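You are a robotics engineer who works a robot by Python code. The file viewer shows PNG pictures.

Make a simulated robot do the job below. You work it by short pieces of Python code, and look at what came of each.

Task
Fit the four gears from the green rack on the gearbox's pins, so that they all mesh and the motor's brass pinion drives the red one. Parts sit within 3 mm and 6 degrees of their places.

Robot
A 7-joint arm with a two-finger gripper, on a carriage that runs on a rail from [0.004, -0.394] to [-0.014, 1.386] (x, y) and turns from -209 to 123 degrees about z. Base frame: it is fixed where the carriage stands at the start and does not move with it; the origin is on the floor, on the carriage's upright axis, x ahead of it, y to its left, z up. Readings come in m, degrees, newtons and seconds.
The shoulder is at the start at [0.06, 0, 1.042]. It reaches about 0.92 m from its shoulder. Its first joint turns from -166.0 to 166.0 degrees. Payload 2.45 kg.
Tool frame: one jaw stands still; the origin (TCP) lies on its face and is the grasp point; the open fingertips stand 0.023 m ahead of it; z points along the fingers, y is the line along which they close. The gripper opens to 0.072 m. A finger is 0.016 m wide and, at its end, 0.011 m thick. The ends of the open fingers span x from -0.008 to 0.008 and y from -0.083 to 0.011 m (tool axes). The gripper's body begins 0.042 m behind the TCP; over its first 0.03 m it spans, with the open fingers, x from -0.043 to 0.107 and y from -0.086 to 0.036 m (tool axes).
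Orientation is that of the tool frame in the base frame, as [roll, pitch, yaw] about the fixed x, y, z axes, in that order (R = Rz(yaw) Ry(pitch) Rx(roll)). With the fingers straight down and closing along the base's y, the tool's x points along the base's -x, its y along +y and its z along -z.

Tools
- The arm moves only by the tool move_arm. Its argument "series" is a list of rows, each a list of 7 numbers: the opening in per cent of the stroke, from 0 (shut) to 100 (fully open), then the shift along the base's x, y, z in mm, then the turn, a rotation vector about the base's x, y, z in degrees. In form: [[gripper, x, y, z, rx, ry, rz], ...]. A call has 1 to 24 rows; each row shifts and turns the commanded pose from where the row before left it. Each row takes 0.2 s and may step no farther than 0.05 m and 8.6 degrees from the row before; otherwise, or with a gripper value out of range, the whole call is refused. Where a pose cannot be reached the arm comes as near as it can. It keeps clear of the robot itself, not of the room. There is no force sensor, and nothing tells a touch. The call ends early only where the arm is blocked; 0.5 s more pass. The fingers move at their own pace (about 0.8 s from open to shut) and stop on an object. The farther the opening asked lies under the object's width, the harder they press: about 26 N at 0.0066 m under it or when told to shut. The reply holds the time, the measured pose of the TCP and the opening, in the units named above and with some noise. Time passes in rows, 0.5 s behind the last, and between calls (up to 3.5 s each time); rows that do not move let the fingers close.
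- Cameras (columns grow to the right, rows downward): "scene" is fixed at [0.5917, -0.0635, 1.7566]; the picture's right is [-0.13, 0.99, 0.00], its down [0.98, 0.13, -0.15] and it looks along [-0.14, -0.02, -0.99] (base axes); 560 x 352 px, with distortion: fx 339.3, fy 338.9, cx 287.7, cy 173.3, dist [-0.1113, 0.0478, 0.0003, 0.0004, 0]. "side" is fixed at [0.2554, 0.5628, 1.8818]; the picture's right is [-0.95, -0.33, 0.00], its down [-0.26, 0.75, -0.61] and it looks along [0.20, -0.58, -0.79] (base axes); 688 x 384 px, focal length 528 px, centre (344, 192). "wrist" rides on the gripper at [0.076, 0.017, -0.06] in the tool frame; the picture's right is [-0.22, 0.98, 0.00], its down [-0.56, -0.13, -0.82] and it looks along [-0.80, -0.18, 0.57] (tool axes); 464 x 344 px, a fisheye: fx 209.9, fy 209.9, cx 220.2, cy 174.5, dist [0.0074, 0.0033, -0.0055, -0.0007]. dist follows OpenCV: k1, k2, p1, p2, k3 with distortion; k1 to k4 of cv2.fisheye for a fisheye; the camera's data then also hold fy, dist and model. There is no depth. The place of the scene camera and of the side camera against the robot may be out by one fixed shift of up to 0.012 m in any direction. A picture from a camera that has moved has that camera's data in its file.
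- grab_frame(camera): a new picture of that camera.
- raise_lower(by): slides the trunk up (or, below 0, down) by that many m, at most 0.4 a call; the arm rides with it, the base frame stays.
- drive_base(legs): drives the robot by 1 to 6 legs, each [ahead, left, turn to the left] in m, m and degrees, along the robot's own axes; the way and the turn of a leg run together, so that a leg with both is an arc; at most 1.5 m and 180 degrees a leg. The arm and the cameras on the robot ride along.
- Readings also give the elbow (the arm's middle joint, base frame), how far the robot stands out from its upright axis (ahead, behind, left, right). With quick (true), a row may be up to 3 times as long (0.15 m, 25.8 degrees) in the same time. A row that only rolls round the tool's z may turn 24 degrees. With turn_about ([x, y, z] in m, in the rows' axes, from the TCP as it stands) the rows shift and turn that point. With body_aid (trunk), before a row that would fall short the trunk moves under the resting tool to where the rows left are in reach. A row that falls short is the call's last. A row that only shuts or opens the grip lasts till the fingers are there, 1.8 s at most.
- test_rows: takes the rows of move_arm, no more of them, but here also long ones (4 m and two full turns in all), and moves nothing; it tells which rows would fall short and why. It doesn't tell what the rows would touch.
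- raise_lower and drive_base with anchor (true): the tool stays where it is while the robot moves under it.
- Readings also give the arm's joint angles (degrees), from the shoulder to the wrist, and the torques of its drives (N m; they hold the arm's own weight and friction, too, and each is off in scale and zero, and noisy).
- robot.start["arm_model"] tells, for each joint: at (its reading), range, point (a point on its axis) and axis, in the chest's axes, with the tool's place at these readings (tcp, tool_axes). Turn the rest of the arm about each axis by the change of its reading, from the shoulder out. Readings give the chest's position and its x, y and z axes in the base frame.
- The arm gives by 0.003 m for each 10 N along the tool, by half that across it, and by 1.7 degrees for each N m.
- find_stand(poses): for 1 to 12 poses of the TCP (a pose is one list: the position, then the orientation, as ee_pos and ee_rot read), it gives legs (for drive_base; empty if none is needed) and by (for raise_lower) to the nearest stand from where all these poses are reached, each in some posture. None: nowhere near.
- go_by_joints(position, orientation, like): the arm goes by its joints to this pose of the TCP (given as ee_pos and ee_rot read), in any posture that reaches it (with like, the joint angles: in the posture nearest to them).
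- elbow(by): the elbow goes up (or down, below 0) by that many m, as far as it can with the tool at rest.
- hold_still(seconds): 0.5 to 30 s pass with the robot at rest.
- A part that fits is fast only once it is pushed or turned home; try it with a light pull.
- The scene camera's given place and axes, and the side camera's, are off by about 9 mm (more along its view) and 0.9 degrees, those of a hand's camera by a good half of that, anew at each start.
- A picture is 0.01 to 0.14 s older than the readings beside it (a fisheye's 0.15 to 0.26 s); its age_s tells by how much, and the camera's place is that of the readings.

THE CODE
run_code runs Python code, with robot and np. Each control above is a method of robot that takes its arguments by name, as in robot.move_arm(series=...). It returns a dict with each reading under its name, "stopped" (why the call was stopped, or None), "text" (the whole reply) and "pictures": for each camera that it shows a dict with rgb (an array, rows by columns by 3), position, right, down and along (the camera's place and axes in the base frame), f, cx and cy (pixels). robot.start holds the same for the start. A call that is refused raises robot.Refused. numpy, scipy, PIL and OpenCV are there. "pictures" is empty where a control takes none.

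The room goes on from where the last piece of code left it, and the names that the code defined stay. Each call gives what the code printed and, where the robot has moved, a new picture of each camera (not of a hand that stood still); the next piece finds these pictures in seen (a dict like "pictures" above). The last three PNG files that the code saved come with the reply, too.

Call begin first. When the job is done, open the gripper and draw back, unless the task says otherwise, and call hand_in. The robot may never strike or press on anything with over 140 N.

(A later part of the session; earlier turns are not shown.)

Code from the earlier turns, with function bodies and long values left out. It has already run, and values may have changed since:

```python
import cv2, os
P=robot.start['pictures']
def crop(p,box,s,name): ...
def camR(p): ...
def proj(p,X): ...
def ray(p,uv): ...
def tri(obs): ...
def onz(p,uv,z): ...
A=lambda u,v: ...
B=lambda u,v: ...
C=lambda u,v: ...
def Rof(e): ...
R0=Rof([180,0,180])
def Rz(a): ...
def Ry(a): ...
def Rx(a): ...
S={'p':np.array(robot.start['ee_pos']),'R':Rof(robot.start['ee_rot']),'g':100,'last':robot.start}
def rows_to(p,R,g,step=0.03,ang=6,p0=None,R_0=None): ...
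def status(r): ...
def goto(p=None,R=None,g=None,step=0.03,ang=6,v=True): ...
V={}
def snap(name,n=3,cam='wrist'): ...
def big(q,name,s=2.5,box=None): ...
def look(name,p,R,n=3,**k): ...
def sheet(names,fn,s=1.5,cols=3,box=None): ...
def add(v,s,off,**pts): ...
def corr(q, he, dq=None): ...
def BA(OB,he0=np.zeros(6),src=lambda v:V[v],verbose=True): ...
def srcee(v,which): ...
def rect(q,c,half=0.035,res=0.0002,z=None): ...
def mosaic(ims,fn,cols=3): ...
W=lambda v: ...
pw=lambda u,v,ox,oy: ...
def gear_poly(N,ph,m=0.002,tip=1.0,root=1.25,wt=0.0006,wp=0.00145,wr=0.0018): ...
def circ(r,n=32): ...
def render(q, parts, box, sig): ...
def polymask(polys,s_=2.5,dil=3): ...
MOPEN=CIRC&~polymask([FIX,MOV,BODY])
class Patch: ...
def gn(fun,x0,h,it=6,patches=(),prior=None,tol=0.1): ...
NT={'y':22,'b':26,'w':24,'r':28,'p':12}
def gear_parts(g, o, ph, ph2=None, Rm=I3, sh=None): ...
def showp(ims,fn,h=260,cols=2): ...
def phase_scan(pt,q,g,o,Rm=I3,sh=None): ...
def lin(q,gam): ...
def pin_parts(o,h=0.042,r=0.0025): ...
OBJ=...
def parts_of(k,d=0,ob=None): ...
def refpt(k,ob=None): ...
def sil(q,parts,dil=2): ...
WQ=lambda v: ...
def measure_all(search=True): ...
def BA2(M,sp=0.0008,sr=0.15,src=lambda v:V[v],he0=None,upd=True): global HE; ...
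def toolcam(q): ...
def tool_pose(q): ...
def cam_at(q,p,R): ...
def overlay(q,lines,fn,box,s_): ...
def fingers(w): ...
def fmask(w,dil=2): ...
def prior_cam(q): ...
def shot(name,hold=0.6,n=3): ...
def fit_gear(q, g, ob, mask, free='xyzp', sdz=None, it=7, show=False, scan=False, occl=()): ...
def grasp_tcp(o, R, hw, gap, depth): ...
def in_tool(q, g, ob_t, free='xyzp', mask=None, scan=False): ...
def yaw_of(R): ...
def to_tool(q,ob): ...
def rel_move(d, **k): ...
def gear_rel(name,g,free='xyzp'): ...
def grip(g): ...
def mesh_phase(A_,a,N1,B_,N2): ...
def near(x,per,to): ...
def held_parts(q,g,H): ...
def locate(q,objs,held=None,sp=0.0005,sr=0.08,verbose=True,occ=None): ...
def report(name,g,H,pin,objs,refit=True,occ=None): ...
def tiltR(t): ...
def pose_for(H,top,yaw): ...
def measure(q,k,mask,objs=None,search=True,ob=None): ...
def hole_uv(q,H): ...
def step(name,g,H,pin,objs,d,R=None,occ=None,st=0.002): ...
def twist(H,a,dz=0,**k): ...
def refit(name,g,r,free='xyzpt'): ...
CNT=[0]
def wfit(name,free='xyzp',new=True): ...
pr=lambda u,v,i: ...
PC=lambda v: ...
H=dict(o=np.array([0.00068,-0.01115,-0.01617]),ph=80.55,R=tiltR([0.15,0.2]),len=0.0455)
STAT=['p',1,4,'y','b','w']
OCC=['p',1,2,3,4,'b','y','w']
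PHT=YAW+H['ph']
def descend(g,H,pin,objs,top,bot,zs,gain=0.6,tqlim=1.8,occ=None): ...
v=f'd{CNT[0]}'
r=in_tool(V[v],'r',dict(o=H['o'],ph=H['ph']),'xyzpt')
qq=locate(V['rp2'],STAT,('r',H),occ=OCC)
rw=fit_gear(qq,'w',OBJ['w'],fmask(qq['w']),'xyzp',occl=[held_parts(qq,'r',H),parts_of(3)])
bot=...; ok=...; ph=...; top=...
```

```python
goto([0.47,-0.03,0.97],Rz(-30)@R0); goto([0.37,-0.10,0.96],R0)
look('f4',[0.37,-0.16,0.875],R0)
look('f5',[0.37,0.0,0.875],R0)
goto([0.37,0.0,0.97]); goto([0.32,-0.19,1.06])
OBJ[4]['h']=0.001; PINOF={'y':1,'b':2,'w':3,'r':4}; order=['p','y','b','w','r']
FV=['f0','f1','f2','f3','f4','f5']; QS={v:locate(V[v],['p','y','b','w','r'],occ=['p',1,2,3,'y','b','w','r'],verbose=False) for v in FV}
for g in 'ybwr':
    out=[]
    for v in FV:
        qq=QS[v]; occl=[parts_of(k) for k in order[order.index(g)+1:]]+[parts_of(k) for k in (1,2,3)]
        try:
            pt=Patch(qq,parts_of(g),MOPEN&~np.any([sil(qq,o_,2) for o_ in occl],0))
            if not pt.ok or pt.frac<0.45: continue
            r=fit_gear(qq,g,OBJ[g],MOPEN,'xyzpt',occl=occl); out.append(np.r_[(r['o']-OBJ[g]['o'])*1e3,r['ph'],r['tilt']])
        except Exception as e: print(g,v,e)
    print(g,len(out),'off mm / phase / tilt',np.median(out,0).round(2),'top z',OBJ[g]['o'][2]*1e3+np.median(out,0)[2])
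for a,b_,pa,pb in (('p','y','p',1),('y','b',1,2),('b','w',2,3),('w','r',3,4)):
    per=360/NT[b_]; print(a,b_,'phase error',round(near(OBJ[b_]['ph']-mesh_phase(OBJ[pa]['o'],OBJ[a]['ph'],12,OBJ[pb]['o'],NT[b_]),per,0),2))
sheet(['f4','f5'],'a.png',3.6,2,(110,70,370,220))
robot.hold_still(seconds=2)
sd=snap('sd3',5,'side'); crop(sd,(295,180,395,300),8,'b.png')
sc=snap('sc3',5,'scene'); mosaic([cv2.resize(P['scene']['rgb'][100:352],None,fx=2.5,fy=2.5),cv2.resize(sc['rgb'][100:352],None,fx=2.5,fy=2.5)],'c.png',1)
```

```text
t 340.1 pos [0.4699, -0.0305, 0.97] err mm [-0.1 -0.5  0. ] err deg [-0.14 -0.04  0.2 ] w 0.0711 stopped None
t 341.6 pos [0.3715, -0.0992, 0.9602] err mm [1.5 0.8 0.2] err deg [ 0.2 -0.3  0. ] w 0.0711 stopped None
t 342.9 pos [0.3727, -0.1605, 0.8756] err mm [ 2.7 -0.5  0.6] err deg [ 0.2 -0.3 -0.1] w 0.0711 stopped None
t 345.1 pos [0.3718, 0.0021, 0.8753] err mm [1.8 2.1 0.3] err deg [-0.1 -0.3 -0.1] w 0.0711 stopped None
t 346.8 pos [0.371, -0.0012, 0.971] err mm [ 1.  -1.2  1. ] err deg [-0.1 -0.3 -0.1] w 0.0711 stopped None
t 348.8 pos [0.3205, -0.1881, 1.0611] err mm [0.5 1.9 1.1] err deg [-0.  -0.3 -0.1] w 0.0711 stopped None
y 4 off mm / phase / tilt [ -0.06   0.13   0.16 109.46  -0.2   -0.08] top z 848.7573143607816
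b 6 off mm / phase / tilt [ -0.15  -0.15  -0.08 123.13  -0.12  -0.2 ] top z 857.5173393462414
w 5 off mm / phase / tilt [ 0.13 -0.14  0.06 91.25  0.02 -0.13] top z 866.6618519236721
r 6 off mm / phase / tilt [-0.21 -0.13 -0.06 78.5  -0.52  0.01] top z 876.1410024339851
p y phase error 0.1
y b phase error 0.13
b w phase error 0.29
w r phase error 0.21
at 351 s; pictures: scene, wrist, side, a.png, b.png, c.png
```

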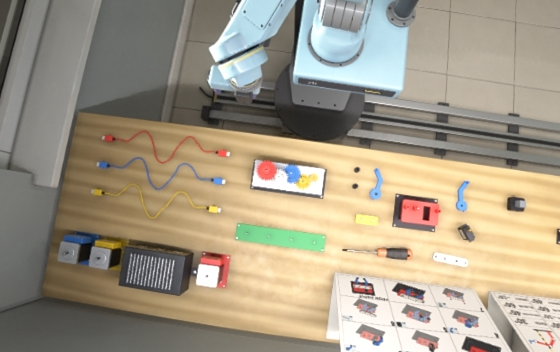

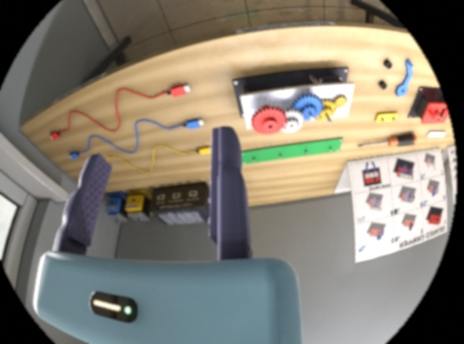

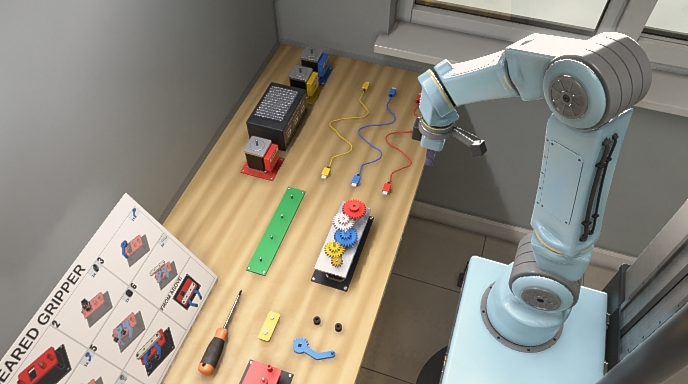

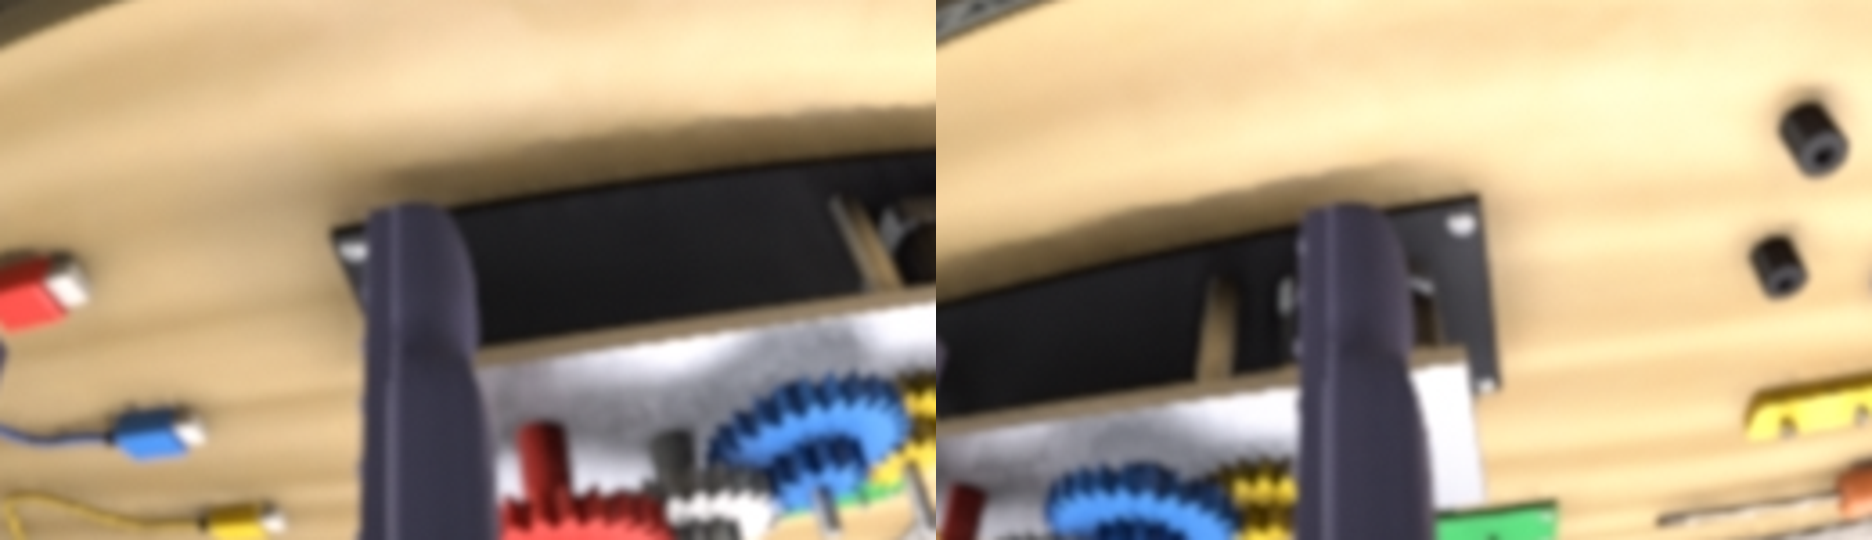

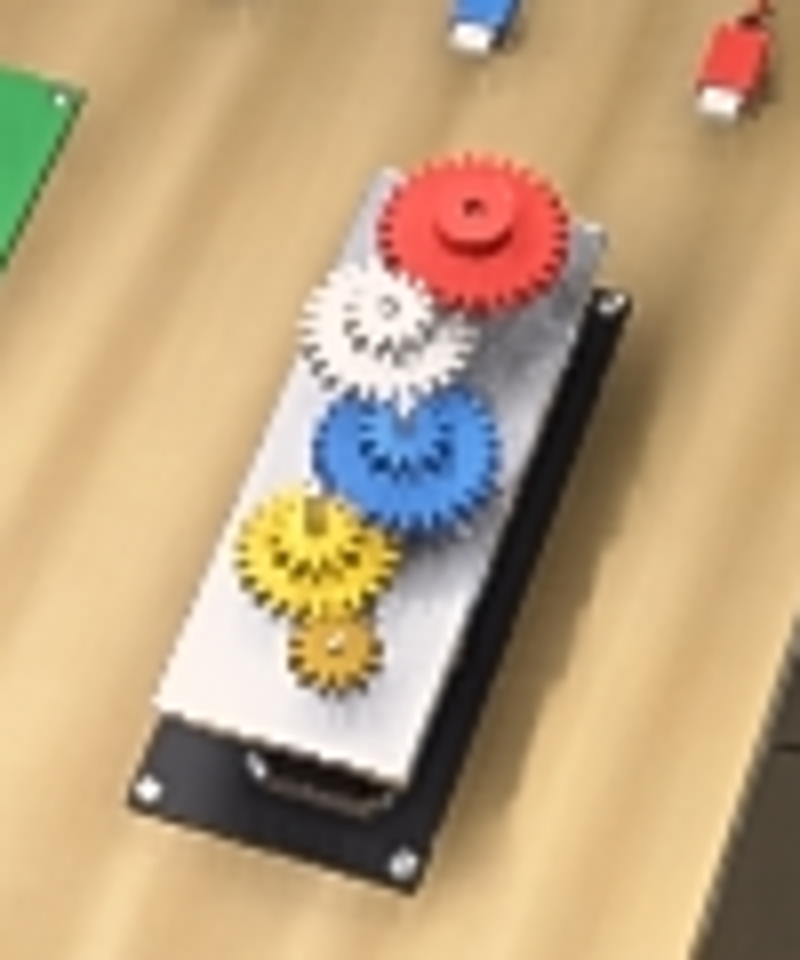

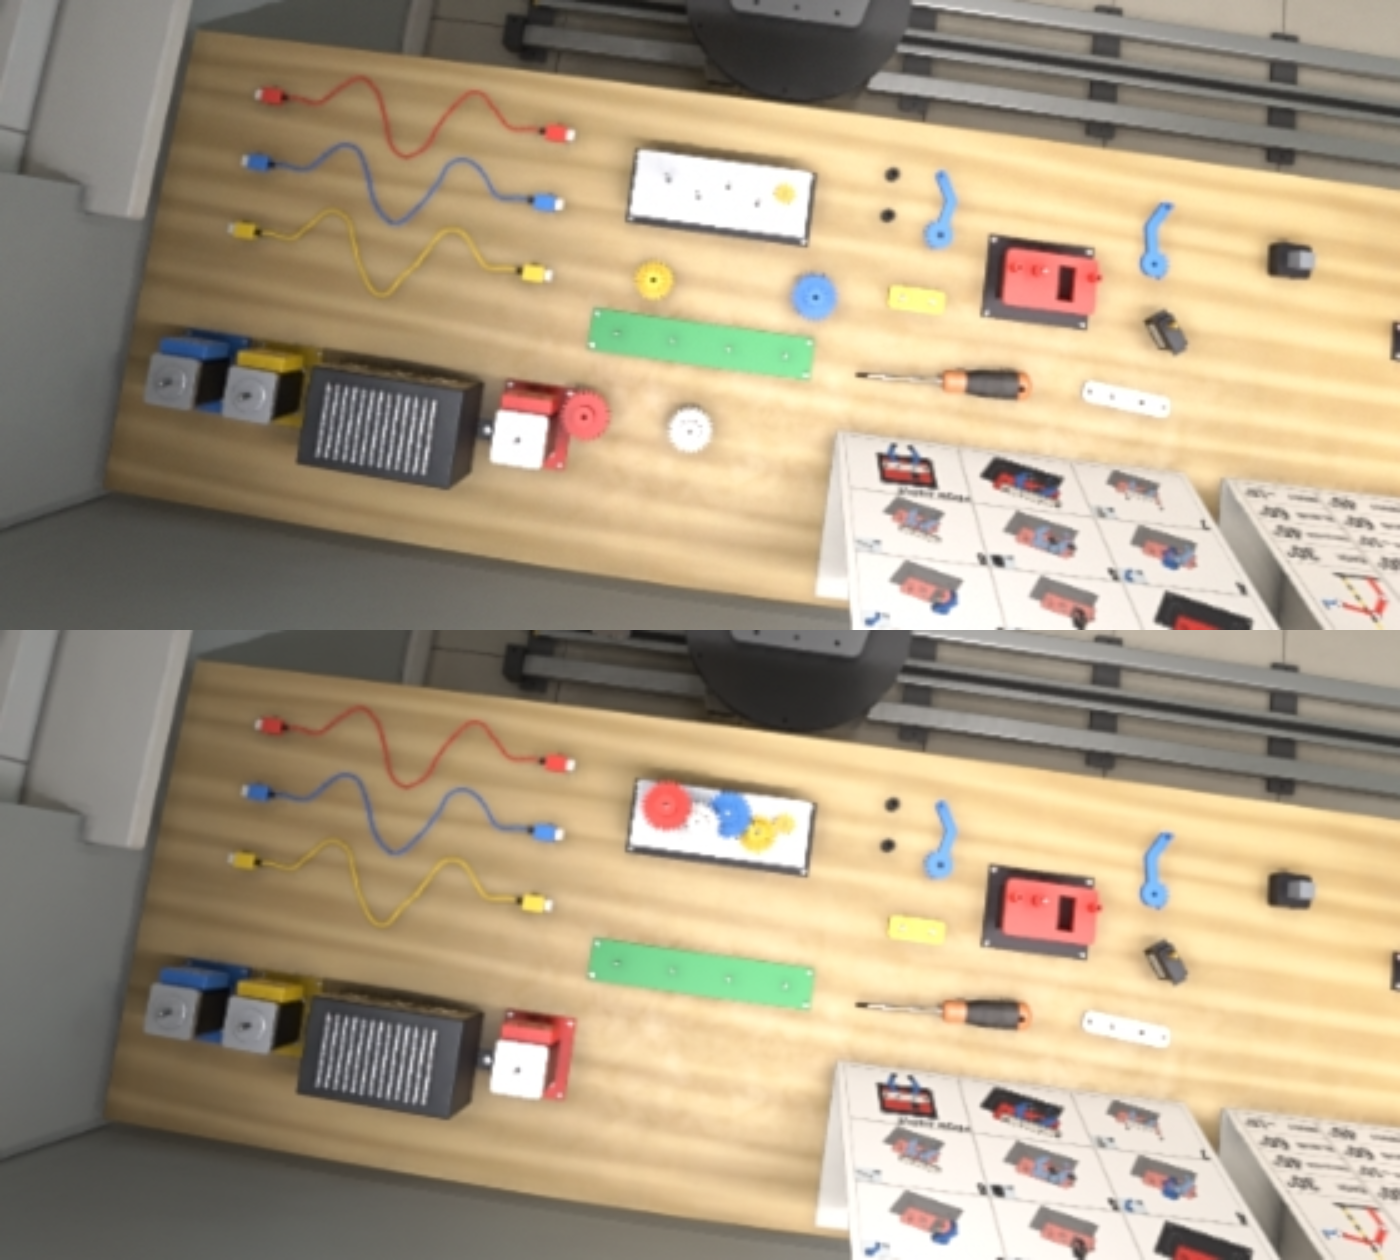

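Request:
hand_in()

```text
Handed in.
```

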